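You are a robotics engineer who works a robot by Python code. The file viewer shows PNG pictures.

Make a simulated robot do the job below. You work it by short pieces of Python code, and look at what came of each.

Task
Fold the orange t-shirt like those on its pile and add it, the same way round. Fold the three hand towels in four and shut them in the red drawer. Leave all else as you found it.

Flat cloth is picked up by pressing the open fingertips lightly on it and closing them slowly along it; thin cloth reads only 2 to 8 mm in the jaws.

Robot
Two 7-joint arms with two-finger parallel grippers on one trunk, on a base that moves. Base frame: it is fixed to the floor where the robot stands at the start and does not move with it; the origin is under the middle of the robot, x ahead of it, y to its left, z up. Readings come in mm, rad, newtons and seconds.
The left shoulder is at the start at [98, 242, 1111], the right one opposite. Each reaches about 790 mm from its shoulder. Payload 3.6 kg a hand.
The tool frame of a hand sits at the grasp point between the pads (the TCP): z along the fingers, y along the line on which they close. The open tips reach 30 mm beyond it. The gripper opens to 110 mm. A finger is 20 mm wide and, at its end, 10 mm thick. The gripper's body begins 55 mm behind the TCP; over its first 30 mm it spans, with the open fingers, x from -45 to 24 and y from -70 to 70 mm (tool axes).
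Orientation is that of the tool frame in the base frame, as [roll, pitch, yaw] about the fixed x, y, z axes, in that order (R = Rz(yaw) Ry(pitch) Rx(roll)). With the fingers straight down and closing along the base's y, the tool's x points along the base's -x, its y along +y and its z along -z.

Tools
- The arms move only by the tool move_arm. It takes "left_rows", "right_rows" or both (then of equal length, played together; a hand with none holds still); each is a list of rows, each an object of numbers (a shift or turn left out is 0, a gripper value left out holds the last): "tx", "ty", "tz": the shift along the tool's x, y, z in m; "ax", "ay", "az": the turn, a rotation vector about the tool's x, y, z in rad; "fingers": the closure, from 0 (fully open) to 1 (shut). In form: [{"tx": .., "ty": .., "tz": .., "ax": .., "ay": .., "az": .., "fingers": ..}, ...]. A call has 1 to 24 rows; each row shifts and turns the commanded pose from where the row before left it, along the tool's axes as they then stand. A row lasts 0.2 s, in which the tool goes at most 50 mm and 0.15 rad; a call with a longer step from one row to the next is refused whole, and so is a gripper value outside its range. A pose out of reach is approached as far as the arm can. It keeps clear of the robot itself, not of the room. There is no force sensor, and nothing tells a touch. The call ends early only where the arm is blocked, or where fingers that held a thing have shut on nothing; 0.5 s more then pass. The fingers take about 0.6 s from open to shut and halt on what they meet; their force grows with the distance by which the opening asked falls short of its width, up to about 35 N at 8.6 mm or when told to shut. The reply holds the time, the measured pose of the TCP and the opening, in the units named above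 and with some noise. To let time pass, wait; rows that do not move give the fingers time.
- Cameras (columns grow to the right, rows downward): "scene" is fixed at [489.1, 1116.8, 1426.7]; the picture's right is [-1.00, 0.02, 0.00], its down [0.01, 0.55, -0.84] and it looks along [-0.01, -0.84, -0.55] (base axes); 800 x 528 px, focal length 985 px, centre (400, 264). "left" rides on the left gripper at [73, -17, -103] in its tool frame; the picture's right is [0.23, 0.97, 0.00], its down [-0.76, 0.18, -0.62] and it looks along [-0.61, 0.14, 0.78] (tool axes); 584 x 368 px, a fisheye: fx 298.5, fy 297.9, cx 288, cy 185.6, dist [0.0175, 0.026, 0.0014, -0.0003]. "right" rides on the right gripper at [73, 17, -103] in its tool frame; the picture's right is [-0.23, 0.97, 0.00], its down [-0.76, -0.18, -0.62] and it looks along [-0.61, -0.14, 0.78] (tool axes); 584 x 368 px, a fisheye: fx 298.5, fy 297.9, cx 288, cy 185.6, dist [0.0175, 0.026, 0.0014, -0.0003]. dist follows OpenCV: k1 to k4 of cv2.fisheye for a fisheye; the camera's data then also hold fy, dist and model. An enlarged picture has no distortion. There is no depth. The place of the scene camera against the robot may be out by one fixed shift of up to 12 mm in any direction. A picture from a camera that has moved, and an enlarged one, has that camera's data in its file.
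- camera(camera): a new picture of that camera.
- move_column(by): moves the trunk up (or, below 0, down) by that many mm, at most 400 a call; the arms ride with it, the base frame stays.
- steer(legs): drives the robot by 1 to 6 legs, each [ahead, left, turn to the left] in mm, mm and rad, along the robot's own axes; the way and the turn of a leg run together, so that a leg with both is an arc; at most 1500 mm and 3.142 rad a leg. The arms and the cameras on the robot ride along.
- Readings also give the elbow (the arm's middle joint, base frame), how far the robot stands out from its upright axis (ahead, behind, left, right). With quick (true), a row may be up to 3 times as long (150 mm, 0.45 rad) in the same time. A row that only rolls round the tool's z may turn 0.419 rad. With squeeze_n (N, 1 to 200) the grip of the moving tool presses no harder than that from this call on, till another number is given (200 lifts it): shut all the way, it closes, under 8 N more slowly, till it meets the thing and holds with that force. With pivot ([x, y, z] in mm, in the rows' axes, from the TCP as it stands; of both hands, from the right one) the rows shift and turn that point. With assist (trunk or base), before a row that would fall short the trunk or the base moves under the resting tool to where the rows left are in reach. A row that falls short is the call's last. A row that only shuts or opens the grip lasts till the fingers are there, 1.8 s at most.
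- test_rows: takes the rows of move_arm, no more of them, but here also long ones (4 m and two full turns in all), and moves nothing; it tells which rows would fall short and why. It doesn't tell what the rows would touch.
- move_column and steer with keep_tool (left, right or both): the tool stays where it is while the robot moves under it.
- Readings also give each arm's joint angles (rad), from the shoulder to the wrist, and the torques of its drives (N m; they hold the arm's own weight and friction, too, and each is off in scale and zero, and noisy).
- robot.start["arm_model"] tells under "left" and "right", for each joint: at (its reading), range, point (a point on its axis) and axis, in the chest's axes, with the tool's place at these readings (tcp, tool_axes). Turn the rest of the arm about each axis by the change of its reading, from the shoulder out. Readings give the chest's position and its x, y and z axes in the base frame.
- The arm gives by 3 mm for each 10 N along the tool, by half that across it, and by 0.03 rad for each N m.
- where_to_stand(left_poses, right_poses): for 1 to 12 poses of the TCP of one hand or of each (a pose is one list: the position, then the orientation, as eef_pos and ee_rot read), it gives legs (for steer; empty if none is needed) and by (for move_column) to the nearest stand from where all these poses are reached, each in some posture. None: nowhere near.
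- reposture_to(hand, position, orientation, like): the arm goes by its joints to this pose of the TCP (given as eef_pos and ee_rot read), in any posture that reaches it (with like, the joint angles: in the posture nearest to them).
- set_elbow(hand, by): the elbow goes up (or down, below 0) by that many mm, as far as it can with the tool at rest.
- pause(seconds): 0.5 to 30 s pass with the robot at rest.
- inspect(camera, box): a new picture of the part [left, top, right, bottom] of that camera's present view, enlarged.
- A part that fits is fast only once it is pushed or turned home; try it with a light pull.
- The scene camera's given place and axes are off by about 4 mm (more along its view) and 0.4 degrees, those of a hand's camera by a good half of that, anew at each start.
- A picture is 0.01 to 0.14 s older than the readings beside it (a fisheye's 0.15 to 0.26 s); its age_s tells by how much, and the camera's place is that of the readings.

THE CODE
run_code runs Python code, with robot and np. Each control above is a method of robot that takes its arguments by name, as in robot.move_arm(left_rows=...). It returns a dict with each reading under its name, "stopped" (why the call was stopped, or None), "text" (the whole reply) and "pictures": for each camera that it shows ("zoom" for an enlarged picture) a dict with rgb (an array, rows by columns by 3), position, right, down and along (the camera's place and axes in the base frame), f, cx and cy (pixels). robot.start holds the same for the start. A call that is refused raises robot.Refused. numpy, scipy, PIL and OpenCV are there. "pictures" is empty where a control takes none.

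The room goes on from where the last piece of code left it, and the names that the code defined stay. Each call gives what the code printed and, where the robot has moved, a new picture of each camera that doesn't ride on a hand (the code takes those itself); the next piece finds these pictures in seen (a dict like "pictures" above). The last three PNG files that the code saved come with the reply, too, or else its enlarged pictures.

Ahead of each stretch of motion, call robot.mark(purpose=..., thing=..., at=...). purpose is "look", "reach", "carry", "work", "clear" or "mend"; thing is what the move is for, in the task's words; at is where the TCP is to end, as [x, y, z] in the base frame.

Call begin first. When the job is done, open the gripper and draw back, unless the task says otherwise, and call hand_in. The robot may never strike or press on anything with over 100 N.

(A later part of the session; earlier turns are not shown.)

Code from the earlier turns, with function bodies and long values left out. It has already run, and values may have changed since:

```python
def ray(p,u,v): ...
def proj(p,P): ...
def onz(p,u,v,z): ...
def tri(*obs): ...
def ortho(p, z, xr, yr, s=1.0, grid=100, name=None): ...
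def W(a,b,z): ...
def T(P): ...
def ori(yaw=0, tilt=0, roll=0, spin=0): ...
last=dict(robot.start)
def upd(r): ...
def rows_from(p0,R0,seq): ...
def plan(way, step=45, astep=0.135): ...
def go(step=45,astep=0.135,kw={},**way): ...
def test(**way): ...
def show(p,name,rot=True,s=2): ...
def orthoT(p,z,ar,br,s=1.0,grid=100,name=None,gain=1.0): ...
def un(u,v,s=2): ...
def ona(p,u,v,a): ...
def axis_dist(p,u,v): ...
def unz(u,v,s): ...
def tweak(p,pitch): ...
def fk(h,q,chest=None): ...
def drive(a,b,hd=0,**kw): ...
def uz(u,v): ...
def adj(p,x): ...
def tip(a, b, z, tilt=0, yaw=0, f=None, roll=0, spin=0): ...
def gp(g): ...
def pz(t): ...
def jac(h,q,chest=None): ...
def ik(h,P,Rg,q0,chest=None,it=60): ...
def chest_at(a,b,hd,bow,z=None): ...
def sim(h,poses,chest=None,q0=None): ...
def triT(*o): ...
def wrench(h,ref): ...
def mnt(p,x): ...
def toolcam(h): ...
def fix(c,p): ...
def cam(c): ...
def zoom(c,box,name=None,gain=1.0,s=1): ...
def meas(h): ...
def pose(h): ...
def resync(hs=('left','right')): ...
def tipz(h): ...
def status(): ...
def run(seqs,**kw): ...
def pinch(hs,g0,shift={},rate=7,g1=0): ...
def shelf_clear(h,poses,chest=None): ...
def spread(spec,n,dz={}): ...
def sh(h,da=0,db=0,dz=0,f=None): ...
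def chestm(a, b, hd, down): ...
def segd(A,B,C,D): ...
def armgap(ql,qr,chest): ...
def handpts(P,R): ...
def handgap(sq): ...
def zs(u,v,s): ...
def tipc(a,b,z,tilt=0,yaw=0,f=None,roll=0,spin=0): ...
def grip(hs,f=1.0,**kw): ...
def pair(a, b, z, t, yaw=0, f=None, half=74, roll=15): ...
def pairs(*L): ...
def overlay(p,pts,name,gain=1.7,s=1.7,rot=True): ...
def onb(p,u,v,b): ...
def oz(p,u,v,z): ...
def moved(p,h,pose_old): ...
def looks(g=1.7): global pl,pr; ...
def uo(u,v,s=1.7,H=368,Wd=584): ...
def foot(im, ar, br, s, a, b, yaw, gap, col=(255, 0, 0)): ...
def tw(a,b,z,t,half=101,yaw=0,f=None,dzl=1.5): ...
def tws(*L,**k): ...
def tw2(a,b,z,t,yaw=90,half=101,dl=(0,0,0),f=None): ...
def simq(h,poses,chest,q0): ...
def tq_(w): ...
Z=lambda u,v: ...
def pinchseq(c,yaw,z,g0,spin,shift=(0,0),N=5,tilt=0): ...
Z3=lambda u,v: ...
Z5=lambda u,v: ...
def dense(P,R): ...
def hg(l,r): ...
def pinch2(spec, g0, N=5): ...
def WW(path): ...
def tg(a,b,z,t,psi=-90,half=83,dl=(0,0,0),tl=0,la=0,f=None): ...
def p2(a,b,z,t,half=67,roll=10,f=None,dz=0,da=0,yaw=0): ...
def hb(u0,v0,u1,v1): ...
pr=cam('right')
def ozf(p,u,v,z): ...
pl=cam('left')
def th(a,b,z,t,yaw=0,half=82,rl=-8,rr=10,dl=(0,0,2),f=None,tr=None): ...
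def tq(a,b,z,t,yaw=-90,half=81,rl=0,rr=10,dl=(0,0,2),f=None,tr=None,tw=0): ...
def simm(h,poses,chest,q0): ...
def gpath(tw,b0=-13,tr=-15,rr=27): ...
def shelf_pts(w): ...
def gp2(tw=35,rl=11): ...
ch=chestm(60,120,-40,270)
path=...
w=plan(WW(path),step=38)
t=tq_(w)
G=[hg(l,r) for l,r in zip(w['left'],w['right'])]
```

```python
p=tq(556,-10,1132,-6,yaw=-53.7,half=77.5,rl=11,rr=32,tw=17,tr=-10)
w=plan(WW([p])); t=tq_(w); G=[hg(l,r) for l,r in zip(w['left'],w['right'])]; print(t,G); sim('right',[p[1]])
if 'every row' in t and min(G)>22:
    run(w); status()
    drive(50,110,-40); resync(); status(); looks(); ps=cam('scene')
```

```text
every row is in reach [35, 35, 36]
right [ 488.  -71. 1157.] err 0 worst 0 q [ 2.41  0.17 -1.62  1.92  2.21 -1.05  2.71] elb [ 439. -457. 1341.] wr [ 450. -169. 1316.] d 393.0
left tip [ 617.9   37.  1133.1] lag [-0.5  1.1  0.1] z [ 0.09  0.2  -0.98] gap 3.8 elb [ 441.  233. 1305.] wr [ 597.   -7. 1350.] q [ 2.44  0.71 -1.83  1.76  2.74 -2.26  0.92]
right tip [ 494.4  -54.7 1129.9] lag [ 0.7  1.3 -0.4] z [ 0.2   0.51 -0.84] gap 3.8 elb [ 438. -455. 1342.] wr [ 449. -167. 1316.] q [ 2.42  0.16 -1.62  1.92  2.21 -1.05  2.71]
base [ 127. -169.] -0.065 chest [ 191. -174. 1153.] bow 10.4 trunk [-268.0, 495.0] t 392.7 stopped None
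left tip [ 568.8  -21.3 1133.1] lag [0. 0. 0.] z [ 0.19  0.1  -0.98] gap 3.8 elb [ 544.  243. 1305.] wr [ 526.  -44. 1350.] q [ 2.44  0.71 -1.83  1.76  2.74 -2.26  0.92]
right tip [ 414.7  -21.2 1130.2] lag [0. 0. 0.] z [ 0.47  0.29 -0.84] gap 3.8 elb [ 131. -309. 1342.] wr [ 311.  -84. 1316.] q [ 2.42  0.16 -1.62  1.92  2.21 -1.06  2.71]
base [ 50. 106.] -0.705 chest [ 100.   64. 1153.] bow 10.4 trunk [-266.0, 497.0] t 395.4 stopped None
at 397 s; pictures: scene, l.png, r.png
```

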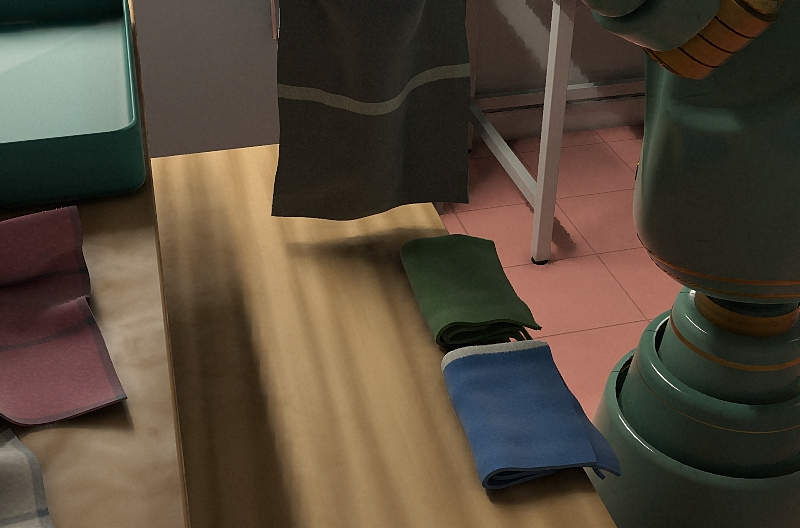

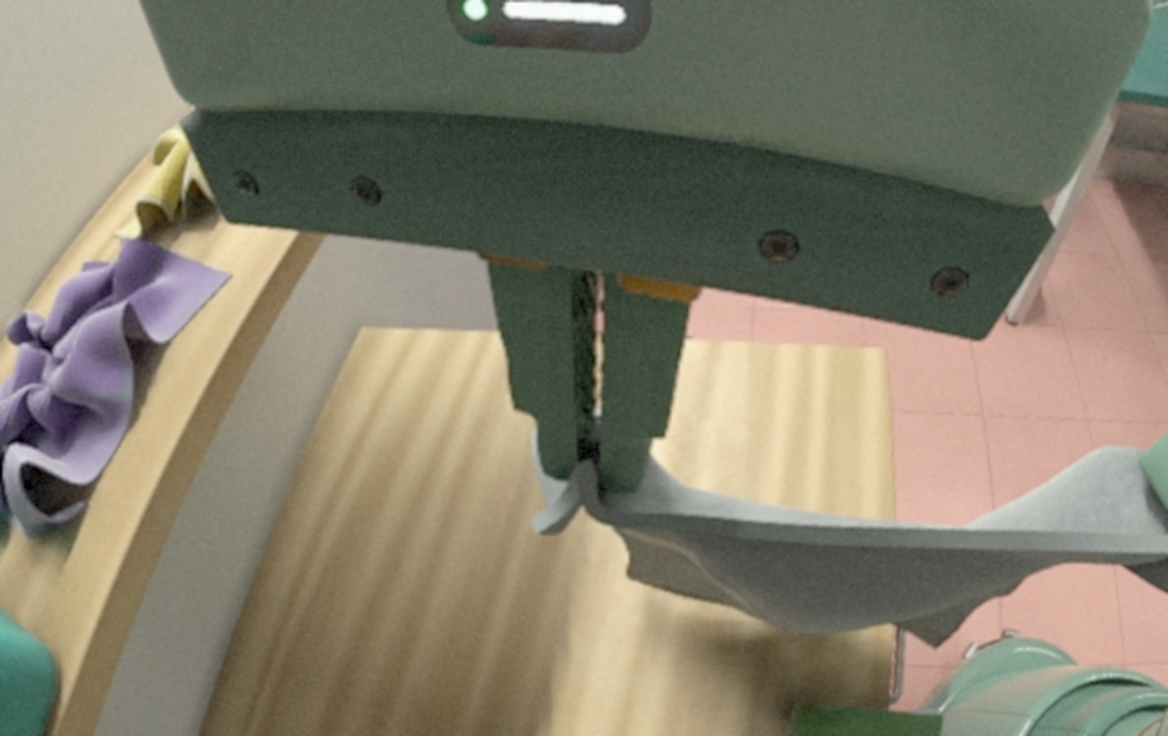

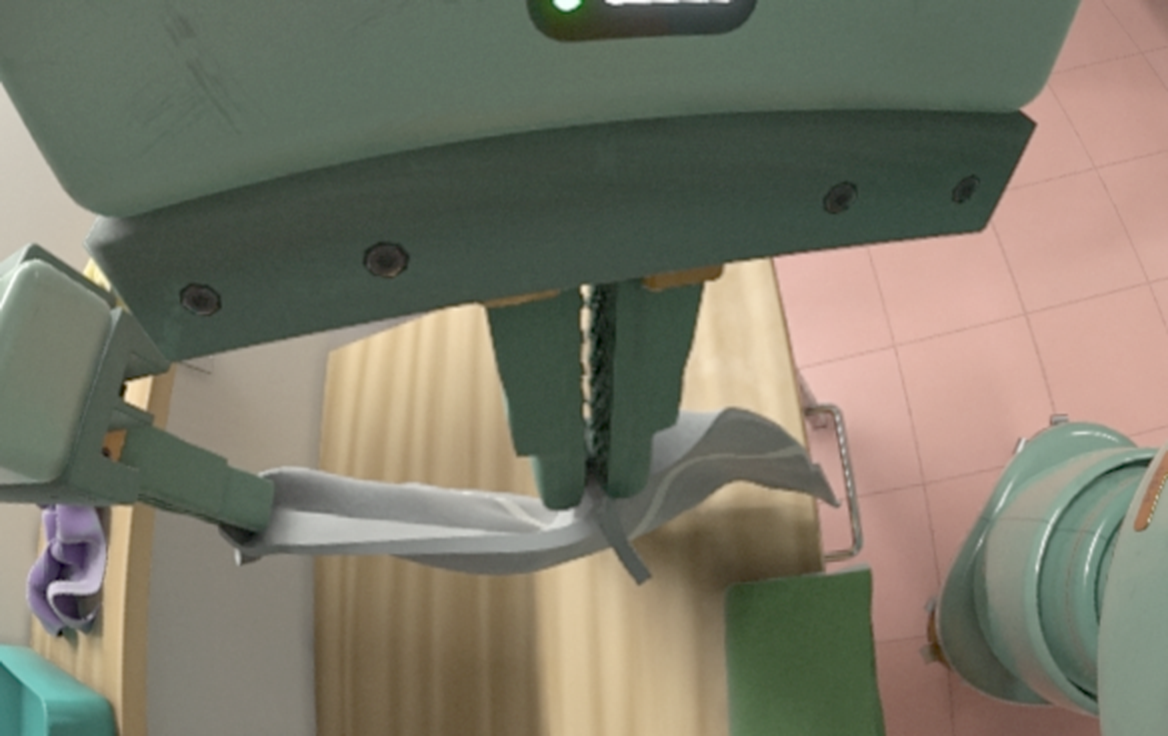

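```python
print('far',triT((ps,272,215),(pl,*un(628,575))),'near',triT((ps,469,203),(pl,*un(937,646))),triT((ps,469,203),(pr,*un(838,505))))
print('stripe far',triT((ps,277,90),(pl,*un(612,525))),'near',triT((ps,471,70),(pr,*un(812,458))))
print('belly',triT((ps,350,221),(pl,*un(820,632))))
def gp3(a=495):
    h=77.5
    return [tq(a,-30,1117,-6,half=h,rl=11,rr=31,tr=-10,tw=17),tq(a,-110,1069,-5,half=h,rl=9,rr=28,tr=-9,tw=15),tq(a,-190,1019,-3,half=h,rl=7,rr=25,tr=-7,tw=12),tq(a,-236,961,-1,half=h,rl=6,rr=22,tr=-4,tw=10),tq(a,-252,906,0,half=h,rl=5,rr=20,tr=-2,tw=8)]
path=gp3(); P=WW(path); print(tq_(P),[hg(*p) for p in path])
ret=[tq(495,-170,872,5,half=77.5,rl=3,rr=17,tr=0,tw=12),tq(495,-95,800,12,half=77.5,rl=0,rr=14,tr=4,tw=18)]
P2=WW(path+ret); print([hg(*p) for p in ret],simm('left',P2['left'],None,last['left_joint angles']),simm('right',P2['right'],None,last['right_joint angles']))
```

```text
far (array([621.9, -60.8, 816.6]), [1.3, 1.3]) near (array([382.8, -26.5, 817.5]), [1.2, 1.2]) (array([379.8, -33.5, 813.7]), [0.5, 0.5])
stripe far (array([603.7, -50.1, 980.7]), [1.5, 1.5]) near (array([378.3, -41.5, 984.7]), [3.2, 3.2])
belly (array([500.5, -37.8, 807.8]), [28.5, 28.5])
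every row is in reach [34, 35, 37, 36, 37]
[36, 33] (0, 429, 563, np.float64(0.17), 5) (0, 385, 428, np.float64(0.22), 7)
at 397 s; pictures: scene
```

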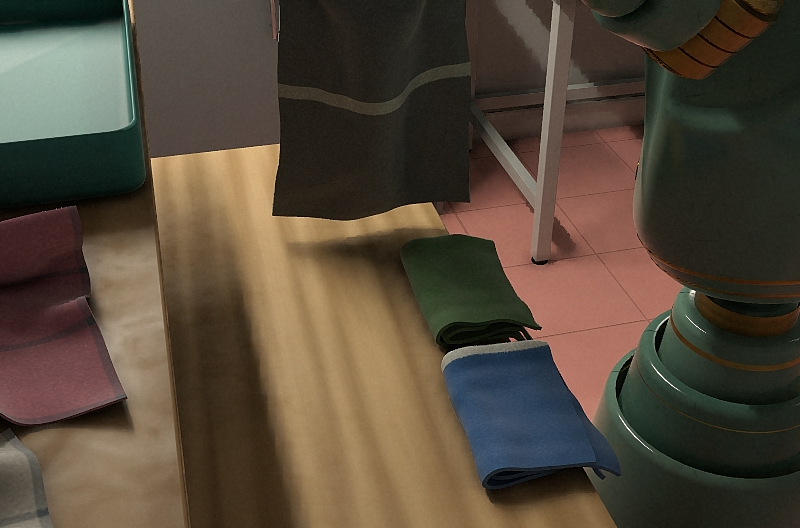

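```python
path=gp3(497); P=WW(path); t=tq_(P); print(t)
if 'every row' in t:
    robot.mark(purpose='work',thing='grey hand towel',at=path[-1][0][0].tolist())
    run(P,quick=True)
    status(); looks(); ps=cam('scene'); zoom('scene',[210,50,510,270],'z.png',gain=1.7,s=1)
```

```text
every row is in reach
left tip [ 574.4 -252.2  908.4] lag [-0.2 -0.2  0.4] z [ 0.09  0.   -1.  ] gap 3.8 elb [ 511.   34. 1148.] wr [ 554. -252. 1128.] q [ 1.76  0.1  -1.67  0.92  2.1  -1.8   0.52]
right tip [ 420.4 -251.3  906.2] lag [0.9 0.6 0.5] z [ 0.33  0.08 -0.94] gap 3.8 elb [ 107. -402. 1207.] wr [ 346. -270. 1114.] q [ 1.99  0.44 -1.98  1.83  1.83 -1.06  2.41]
base [ 50. 106.] -0.705 chest [ 100.   64. 1153.] bow 10.4 trunk [-266.0, 497.0] t 399.1 stopped None
at 399 s; pictures: scene, l.png, r.png, z.png
```

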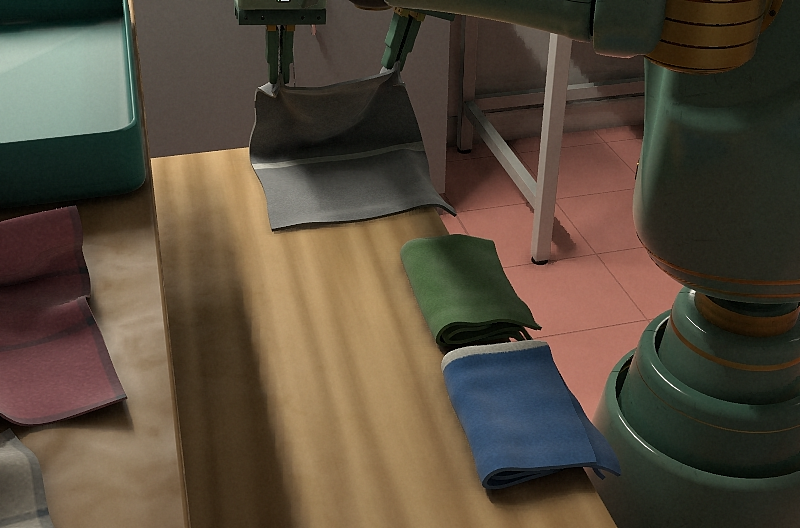

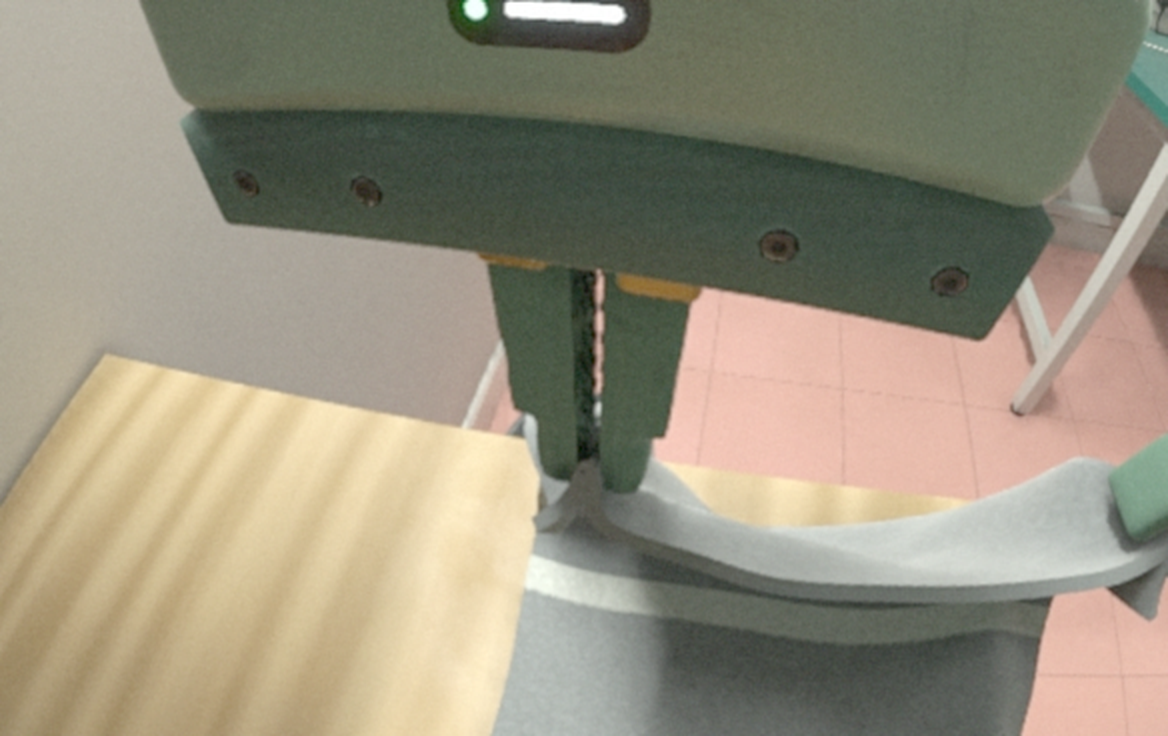

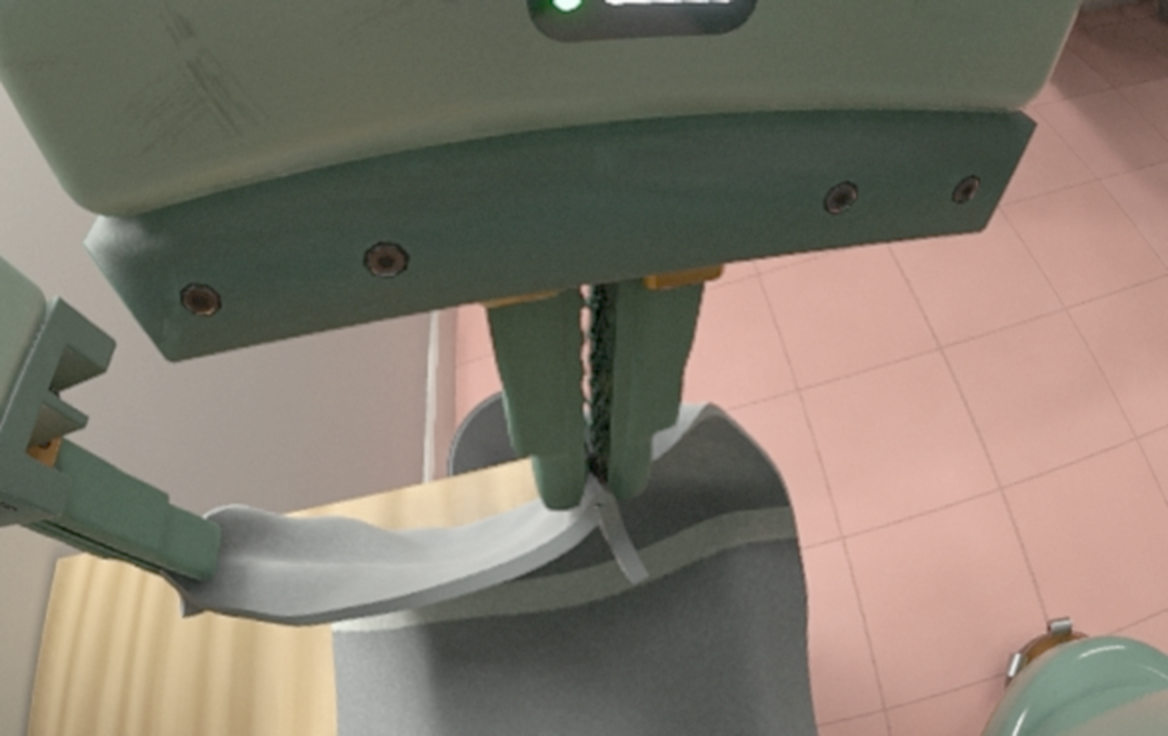

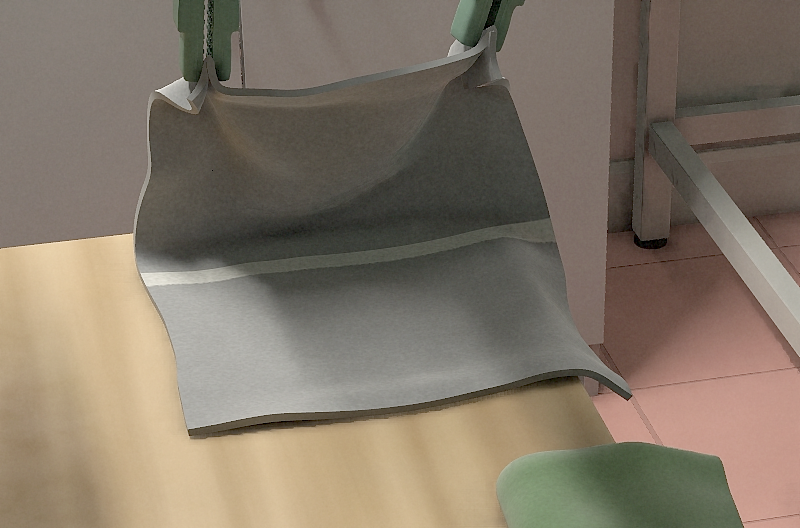

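```python
print('tail',[oz(ps,u,v,781) for u,v in ((272,229),(310,223),(360,219),(410,209),(435,206))],oz(ps,456,213,765))
print('stripe far',triT((ps,253,166),(pl,*un(527,572))),'near',triT((ps,424,146),(pr,*un(795,523))))
print('far side',[oz(pl,*un(u,v),783) for u,v in ((510,660),(497,730))],'near side',[oz(pr,*un(u,v),775) for u,v in ((806,620),(815,730))])
orthoT(ps,781,(330,700),(-340,60),s=2,grid=50,name='o.png',gain=1.5);
```

```text
tail [array([619., -86., 781.]), array([571., -89., 781.]), array([507., -83., 781.]), array([439., -91., 781.]), array([406., -90., 781.])] [376. -92. 765.]
stripe far (array([ 620.9, -254.1,  784. ]), [0.2, 0.2]) near (array([ 370.5, -259.5,  780.8]), [2.2, 2.2])
far side [array([ 617., -213.,  783.]), array([ 614., -182.,  783.])] near side [array([ 373., -217.,  775.]), array([ 379., -171.,  775.])]
at 399 s; pictures: o.png
```

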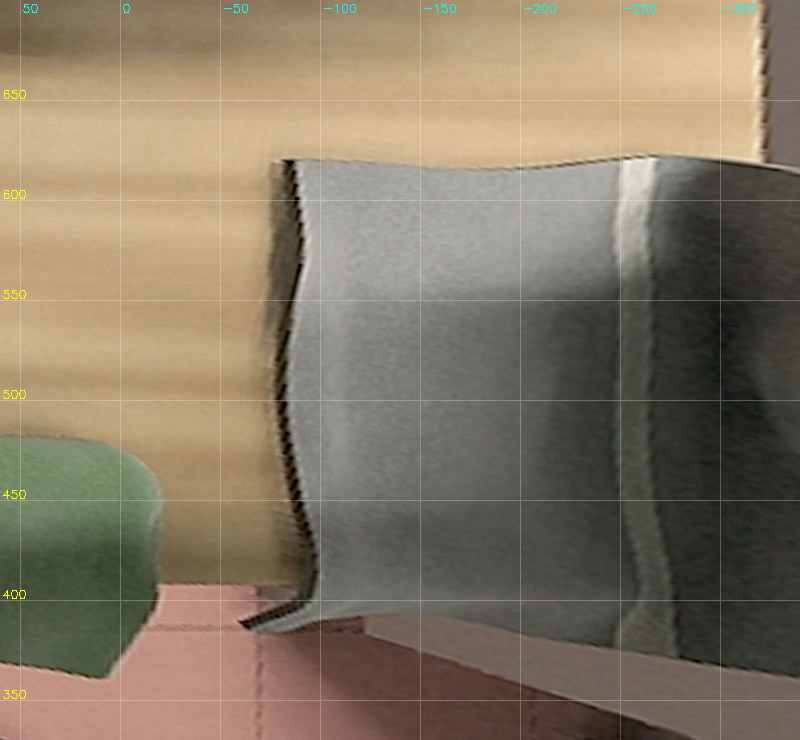

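```python
h=77.5
path=[tq(497,-175,874,5,half=h,rl=5,rr=19,tr=0,tw=10),tq(496,-127,834,10,half=h,rl=5,rr=19,tr=3,tw=15),tq(496,-104,803,16,half=h,rl=5,rr=19,tr=6,tw=19)]
w=plan(WW(path),step=32); t=tq_(w); G=[hg(l,r) for l,r in zip(w['left'],w['right'])]; print(t,G,simm('right',w['right'],None,last['right_joint angles']))
if 'every row' in t and min(G)>20:
    robot.mark(purpose='work',thing='grey hand towel',at=path[-1][0][0].tolist())
    run(w); status(); looks(); ps=cam('scene'); zoom('scene',[220,90,490,270],'z.png',gain=1.7,s=1)
```

```text
every row is in reach [36, 36, 35, 35, 34, 34, 34, 35] (0, 400, 411, np.float64(0.15), 7)
left tip [ 573.  -104.3  802.4] lag [-0.6 -0.2  0.2] z [ 0.09 -0.28 -0.96] gap 3.8 elb [ 578.  237. 1087.] wr [ 552.  -44. 1016.] q [ 1.5   0.78 -1.67  1.8   1.52 -1.29  0.63]
right tip [ 418.5 -103.   802.8] lag [-0.   1.   0.9] z [ 0.34  0.01 -0.94] gap 3.8 elb [ 210. -318. 1155.] wr [ 343. -106. 1011.] q [ 1.81  0.01 -2.09  1.84  1.4  -1.09  2.86]
base [ 50. 106.] -0.705 chest [ 100.   64. 1153.] bow 10.4 trunk [-266.0, 497.0] t 401.3 stopped None
at 402 s; pictures: scene, l.png, r.png, z.png
```

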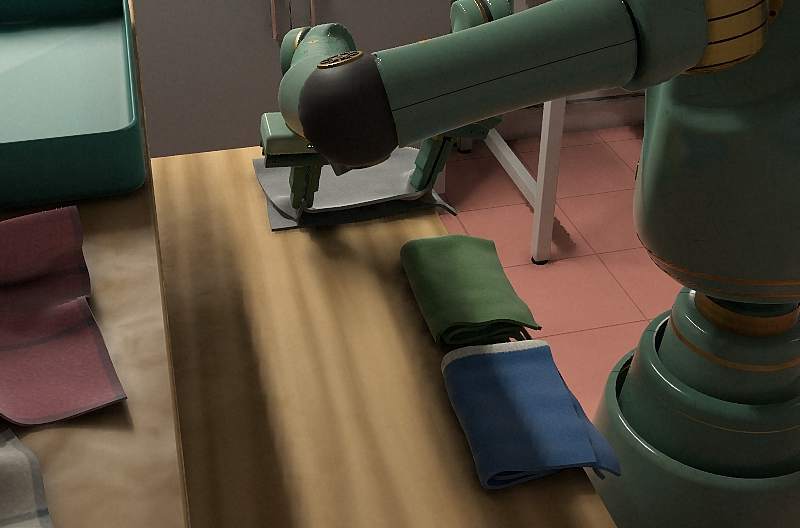

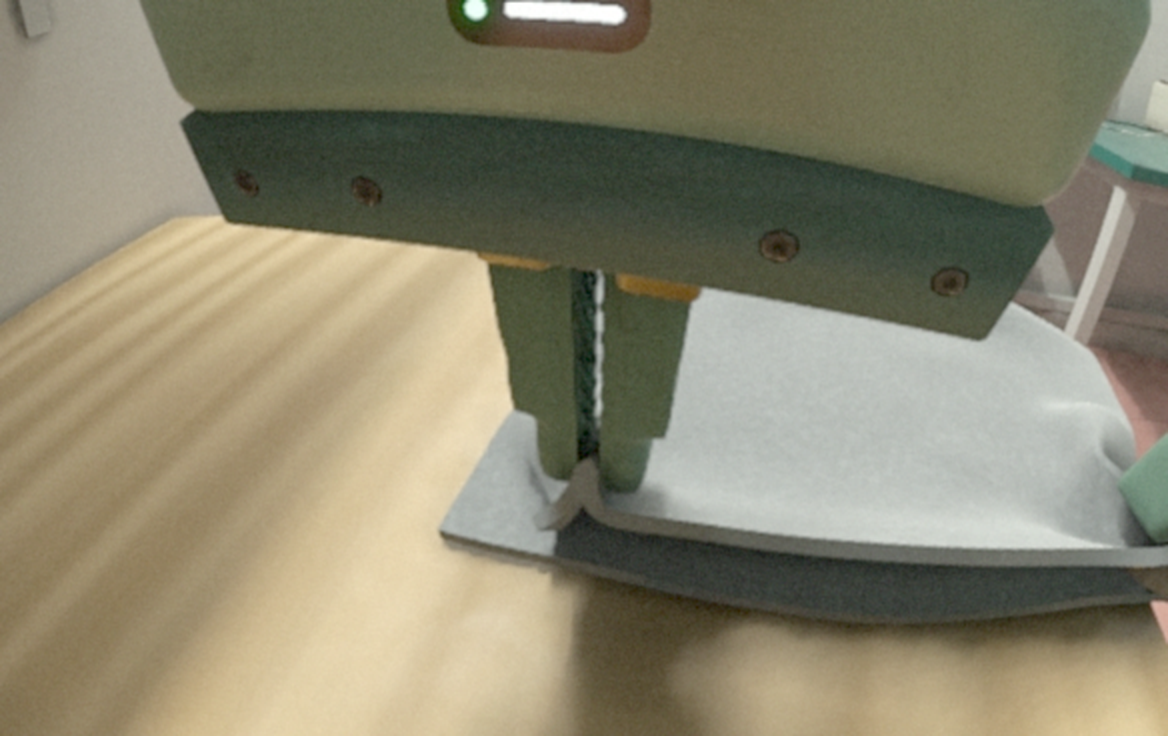

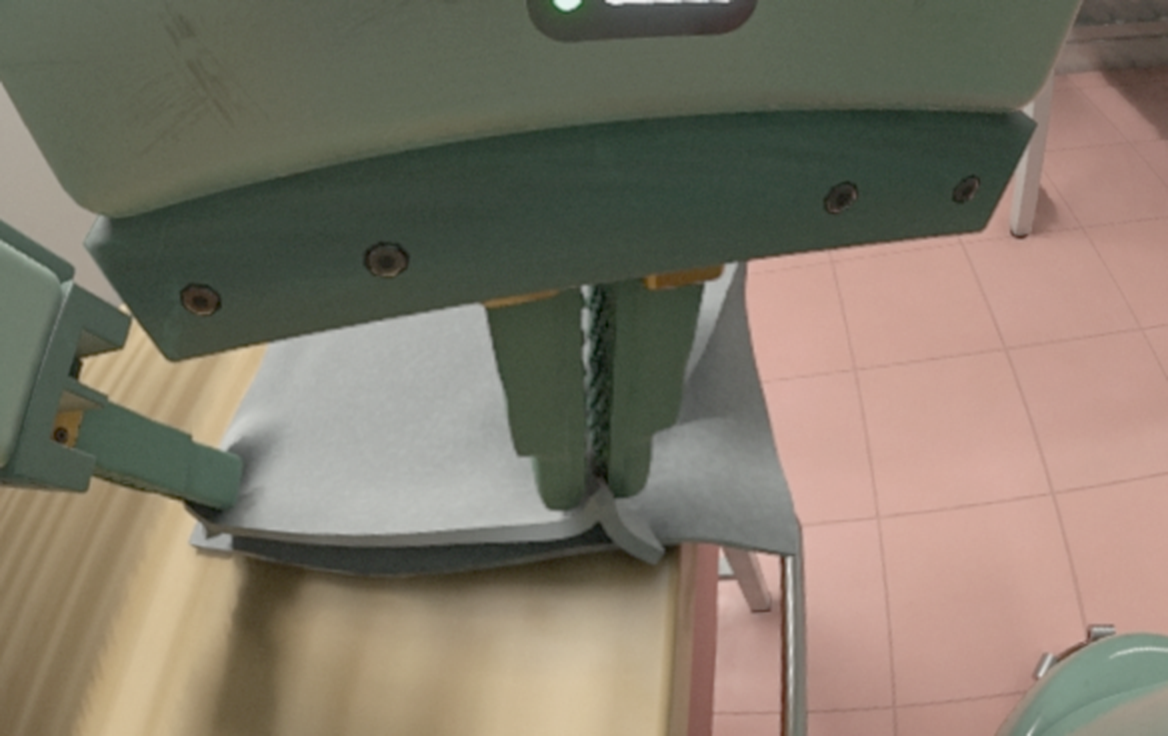

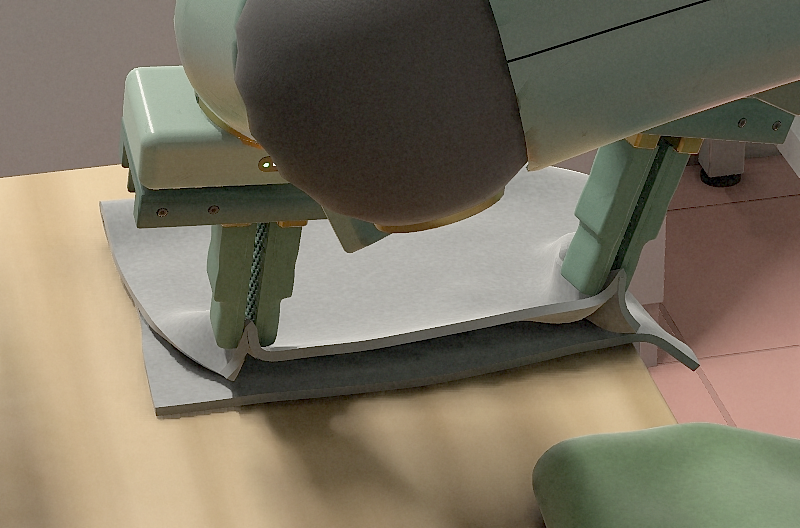

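```python
robot.mark(purpose='clear',thing='grey hand towel',at=tipc(560,-95,900,16,yaw=-70)[0].tolist())
grip(['left','right'],gp(40))
p1=tq(496,-102,828,16,half=78,rl=5,rr=19,tr=6,tw=20)
l2=tipc(570,-70,900,25,yaw=-72,roll=0,f=gp(70)); r2=tipc(390,-135,900,10,yaw=-45,roll=14,f=gp(70))
w=plan(dict(left=[p1[0],l2],right=[p1[1],r2])); t=tq_(w); print(t,[hg(l,r) for l,r in zip(w['left'],w['right'])])
if 'every row' in t: run(w)
status(); looks(); ps=cam('scene'); zoom('scene',[220,90,490,270],'z.png',gain=1.7,s=1)
```

```text
every row is in reach [35, 43, 51, 60, 71]
left tip [569.5 -70.1 896. ] lag [-0.4 -0.   0.2] z [ 0.13 -0.4  -0.91] gap 69.7 elb [ 576.  305. 1128.] wr [ 541.   20. 1100.] q [ 1.64  1.02 -1.61  2.1   1.58 -1.31  0.98]
right tip [ 389.9 -134.4  899. ] lag [-0.1  0.6  0.7] z [ 0.29  0.05 -0.96] gap 69.7 elb [ 165. -354. 1231.] wr [ 325. -145. 1111.] q [ 2.05  0.2  -1.99  2.02  1.73 -1.11  2.22]
base [ 50. 106.] -0.705 chest [ 100.   65. 1153.] bow 10.4 trunk [-266.0, 497.0] t 404.4 stopped None
at 404 s; pictures: scene, l.png, r.png, z.png
```

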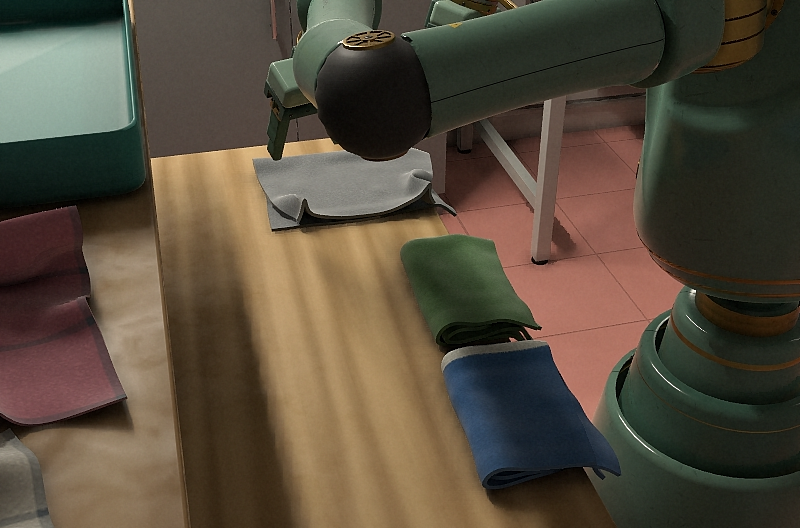

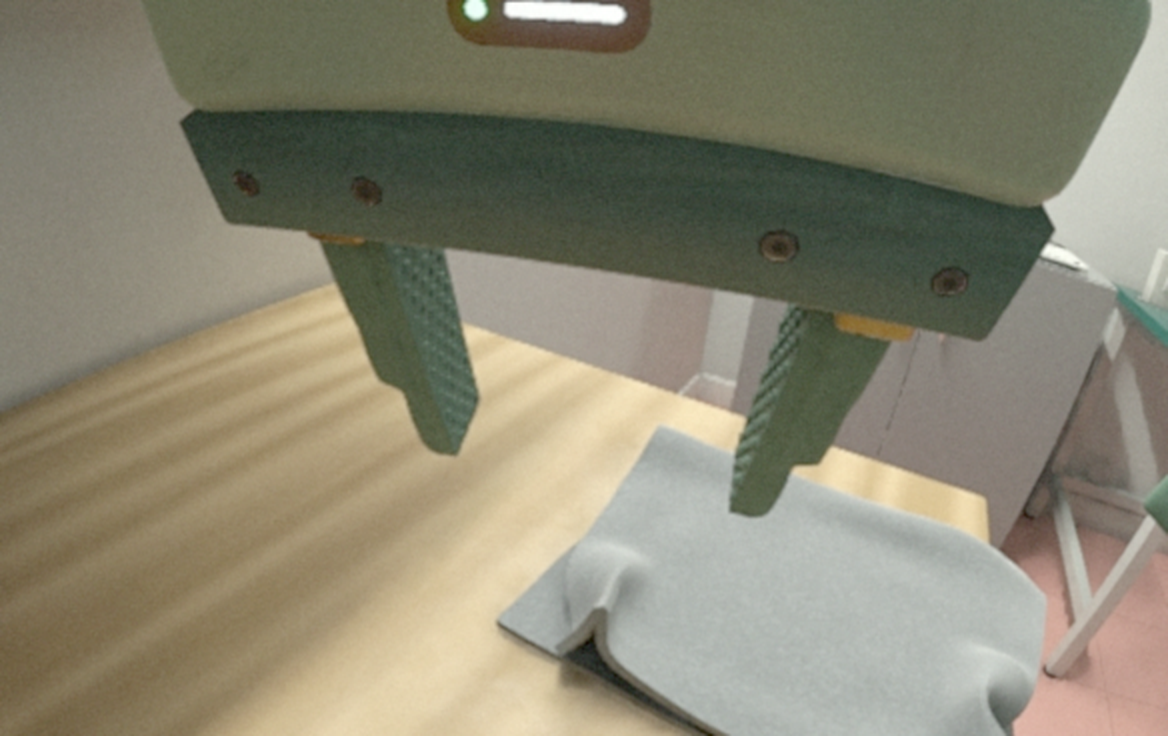

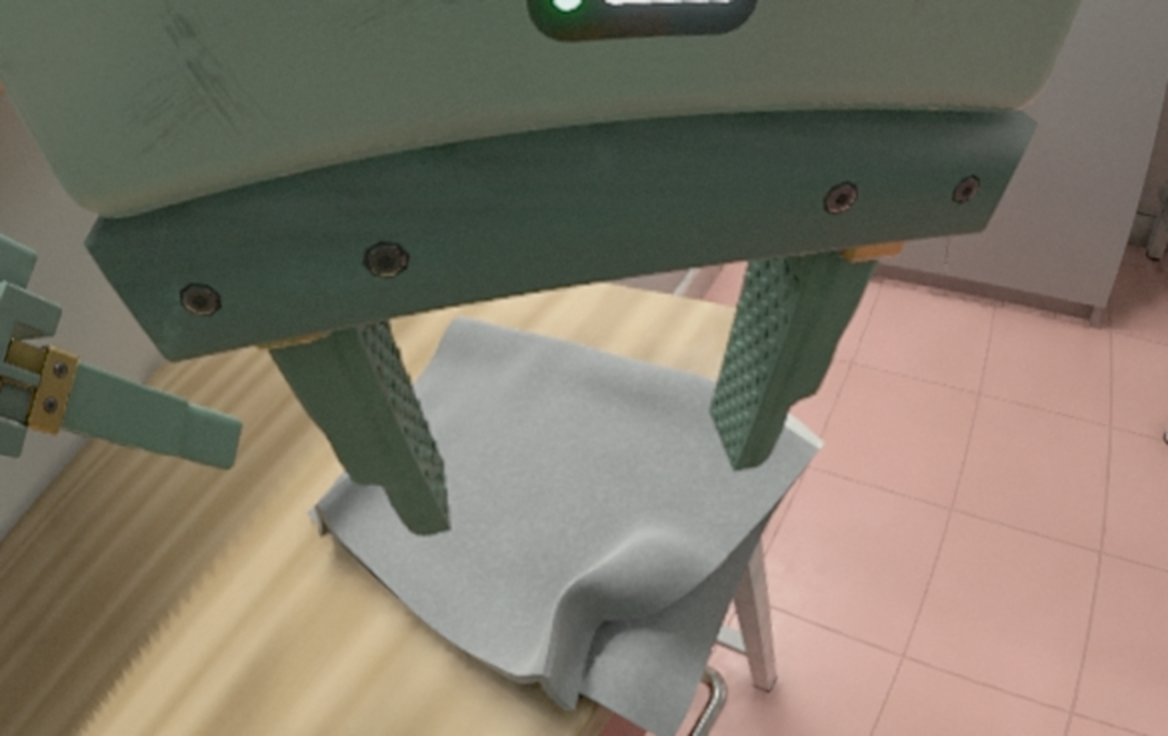

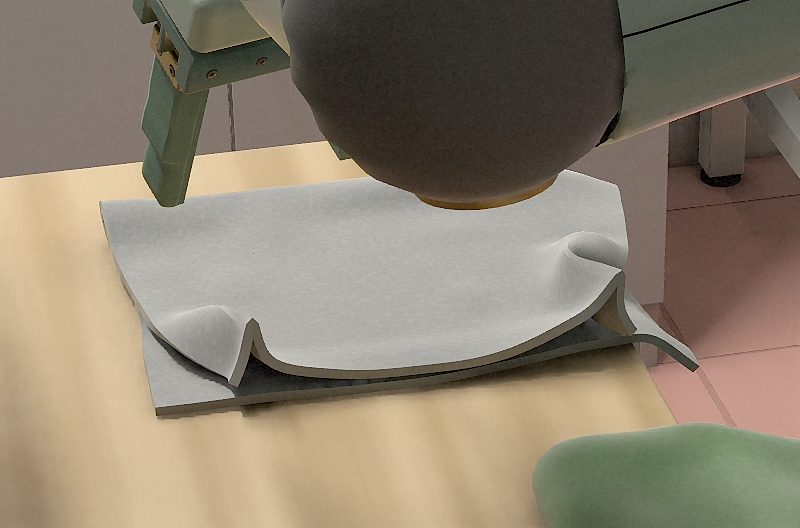

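```python
def zsz(u,v,box=(220,90,490,270)): return box[0]+(u+.5)*(box[2]-box[0])/800-.5, box[1]+(v+.5)*(box[3]-box[1])/528-.5
zp=zoom('scene',[220,90,490,270],None,gain=1.7,s=1)
print('apex end',triT((zp,622,272),(pr,*un(543,675))))
print('flap corner',triT((zp,636,331),(pr,*un(574,709))))
print('ridge back',triT((zp,572,236),(pr,*un(575,583))))
print('fold near corner',triT((zp,618,184),(pr,*un(822,444))))
print('near edge top',[oz(pr,*un(u,v),787) for u,v in ((640,625),(700,590),(750,535),(790,480))])
print('near edge low',[oz(pr,*un(u,v),765) for u,v in ((680,735),(720,620),(760,540))])
```

```text
apex end (array([410.5, -90.7, 814.9]), [1.9, 1.9])
flap corner (array([404.4, -86.9, 786.6]), [2.0, 2.0])
ridge back (array([ 422.4, -127.9,  814.3]), [2.7, 2.7])
fold near corner (array([ 367.4, -249.2,  774.7]), [0.2, 0.2])
near edge top [array([ 398., -129.,  787.]), array([ 384., -153.,  787.]), array([ 376., -185.,  787.]), array([ 371., -217.,  787.])]
near edge low [array([366., -99., 765.]), array([ 376., -151.,  765.]), array([ 377., -194.,  765.])]
at 404 s; pictures: 833_zoom.png
```

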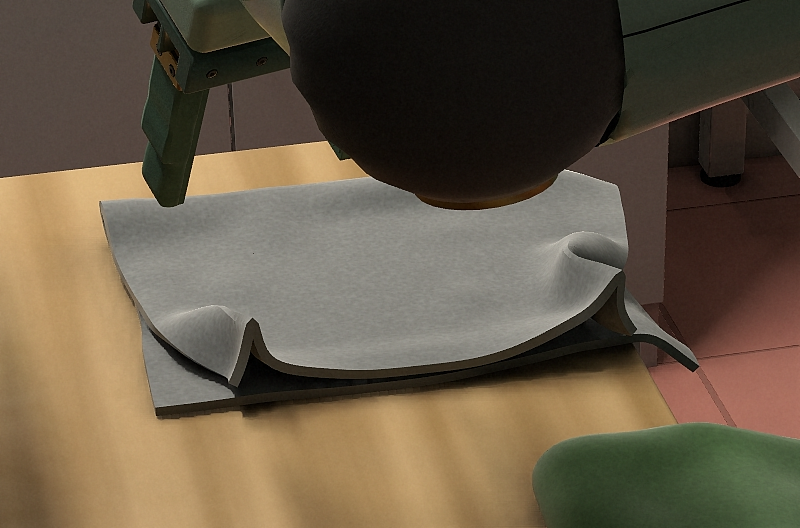

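```python
for hf,ro in ((42,16),(42,20),(40,20)): print(hf,ro,hg(*p2(398,-200,783,76,half=hf,roll=ro)))
robot.mark(purpose='reach',thing='grey hand towel',at=p2(340,-200,780,76,half=42,roll=18)[0][0].tolist())
drive(-146,-165,0); resync(); status()
path=[p2(305,-130,870,45,half=100,roll=12,f=gp(80)),p2(338,-199,780,76,half=43,roll=18,dz=2,f=gp(80))]
w=plan(WW(path)); t=tq_(w); G=[hg(l,r) for l,r in zip(w['left'],w['right'])]; print(t,G)
if 'every row' in t and min(G)>22:
    run(w); status(); looks(); ps=cam('scene')
```

```text
42 16 44
42 20 58
40 20 54
left tip [362.7  39.1 895.3] lag [0. 0. 0.] z [ 0.36 -0.22 -0.91] gap 69.7 elb [ 123.  327. 1128.] wr [ 283.   88. 1100.] q [ 1.64  1.02 -1.61  2.1   1.58 -1.31  0.97]
right tip [ 267.4 -126.9  898.7] lag [0. 0. 0.] z [ 0.19  0.22 -0.96] gap 69.7 elb [ 240. -441. 1232.] wr [ 226. -176. 1111.] q [ 2.05  0.2  -1.99  2.02  1.73 -1.11  2.22]
base [-149. -164.] 0.005 chest [ -81. -164. 1154.] bow 10.4 trunk [-267.0, 496.0] t 407.0 stopped None
every row is in reach [64, 59, 56, 54, 55, 58, 62, 68, 77, 87, 99, 114, 130, 147, 128, 109, 90, 71, 53]
left tip [ 337.  -156.7  780.9] lag [-1.  -0.7 -0.5] z [ 0.92 -0.31 -0.23] gap 79.7 elb [167. 169. 960.] wr [134. -88. 832.] q [ 1.1   0.38 -2.01  1.84 -0.17 -1.64  0.92]
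right tip [ 338.1 -241.9  777.2] lag [ 0.1 -0.  -0.2] z [ 0.92  0.31 -0.23] gap 79.7 elb [ 196. -522. 1016.] wr [ 135. -310.  828.] q [ 1.34  0.45 -2.35  1.93 -0.09 -1.78  1.25]
base [-149. -164.] 0.004 chest [ -82. -164. 1154.] bow 10.3 trunk [-267.0, 496.0] t 411.2 stopped None
at 411 s; pictures: scene, l.png, r.png
```

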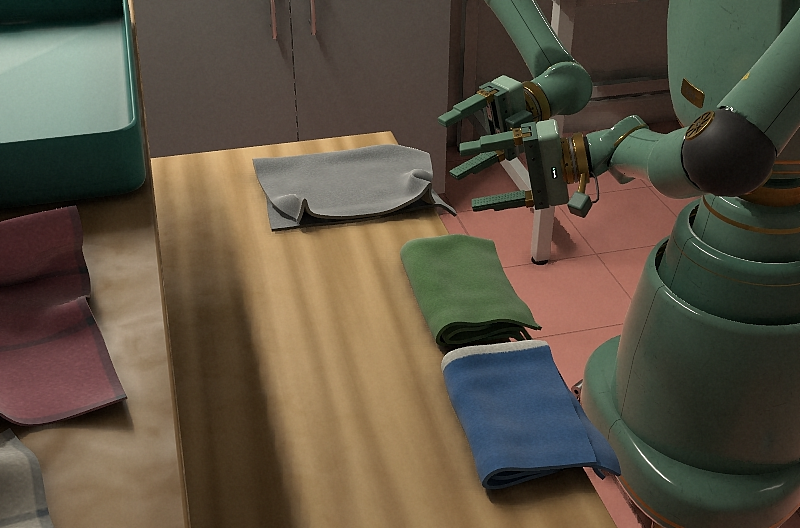

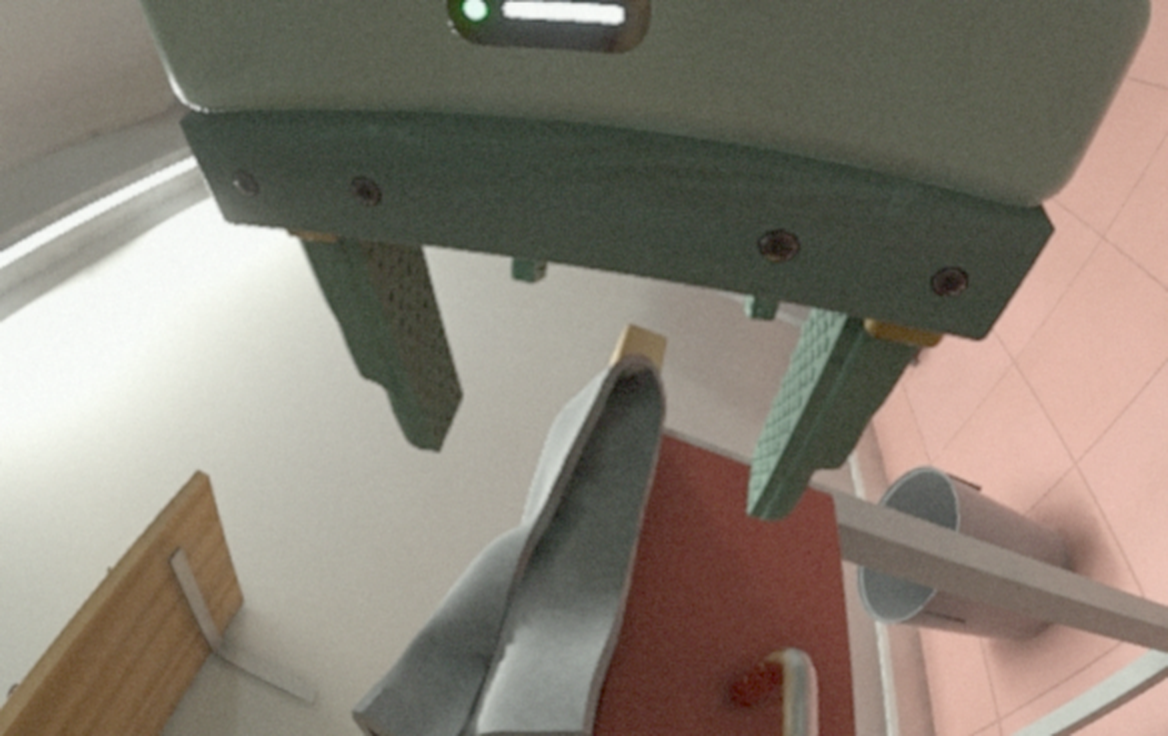

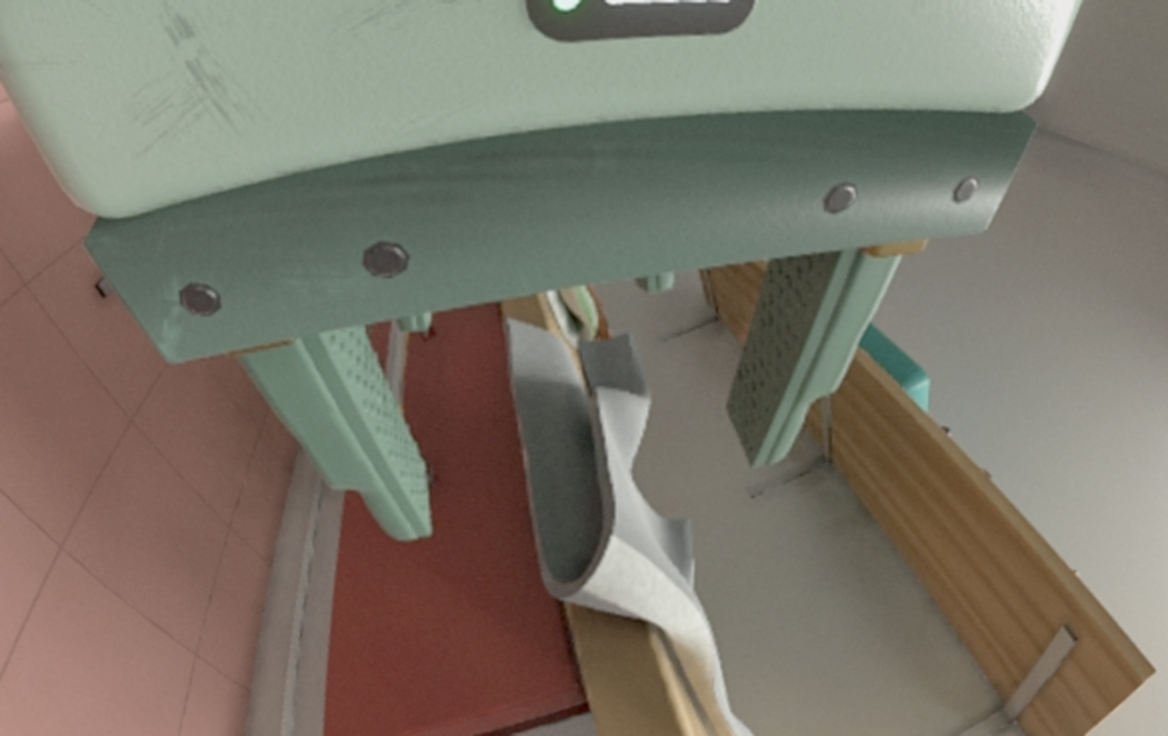

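```python
kk=dict(half=43,roll=15)
b=p2(397,-199,780.5,76,dz=2,**kk); c=p2(398,-199,784.5,76,dz=1.5,**kk)
robot.mark(purpose='reach',thing='grey hand towel',at=c[0][0].tolist())
run(plan(WW([b,c]),step=22))
grip(['left','right']); status()
robot.mark(purpose='work',thing='grey hand towel',at=p2(372,-199,790,80,dz=1.5,**kk)[0][0].tolist())
if min(last['left_finger_gap'],last['right_finger_gap'])>3:
    run(plan(WW([p2(372,-199,790,80,dz=1.5,**kk)]),step=14))
status(); looks(); ps=cam('scene'); zoom('scene',[300,100,570,280],'z.png',gain=1.7,s=1)
```

```text
left tip [ 397.8 -156.9  785.5] lag [-0.2 -0.8  0.1] z [ 0.94 -0.26 -0.23] gap 4.7 elb [187. 154. 978.] wr [ 191. -100.  838.] q [ 1.18  0.33 -1.98  1.7  -0.09 -1.54  0.92]
right tip [ 397.9 -241.9  782.4] lag [-0.1  0.1 -0.1] z [ 0.94  0.26 -0.23] gap 5.9 elb [ 197. -522. 1018.] wr [ 192. -299.  834.] q [ 1.34  0.46 -2.21  1.8  -0.1  -1.58  1.13]
base [-149. -164.] 0.004 chest [ -82. -165. 1154.] bow 10.3 trunk [-267.0, 496.0] t 414.6 stopped None
left tip [ 371.3 -156.4  790.5] lag [-0.7 -0.4 -0.4] z [ 0.95 -0.26 -0.17] gap 4.7 elb [173. 158. 962.] wr [162. -99. 829.] q [ 1.12  0.34 -1.98  1.75 -0.17 -1.65  0.93]
right tip [ 372.1 -241.8  787.8] lag [ 0.1  0.  -0.2] z [ 0.95  0.26 -0.17] gap 5.9 elb [ 188. -526. 1004.] wr [ 163. -300.  826.] q [ 1.28  0.47 -2.21  1.85 -0.15 -1.71  1.15]
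base [-149. -164.] 0.004 chest [ -81. -165. 1153.] bow 10.4 trunk [-267.0, 496.0] t 415.5 stopped None
at 416 s; pictures: scene, l.png, r.png, z.png
```

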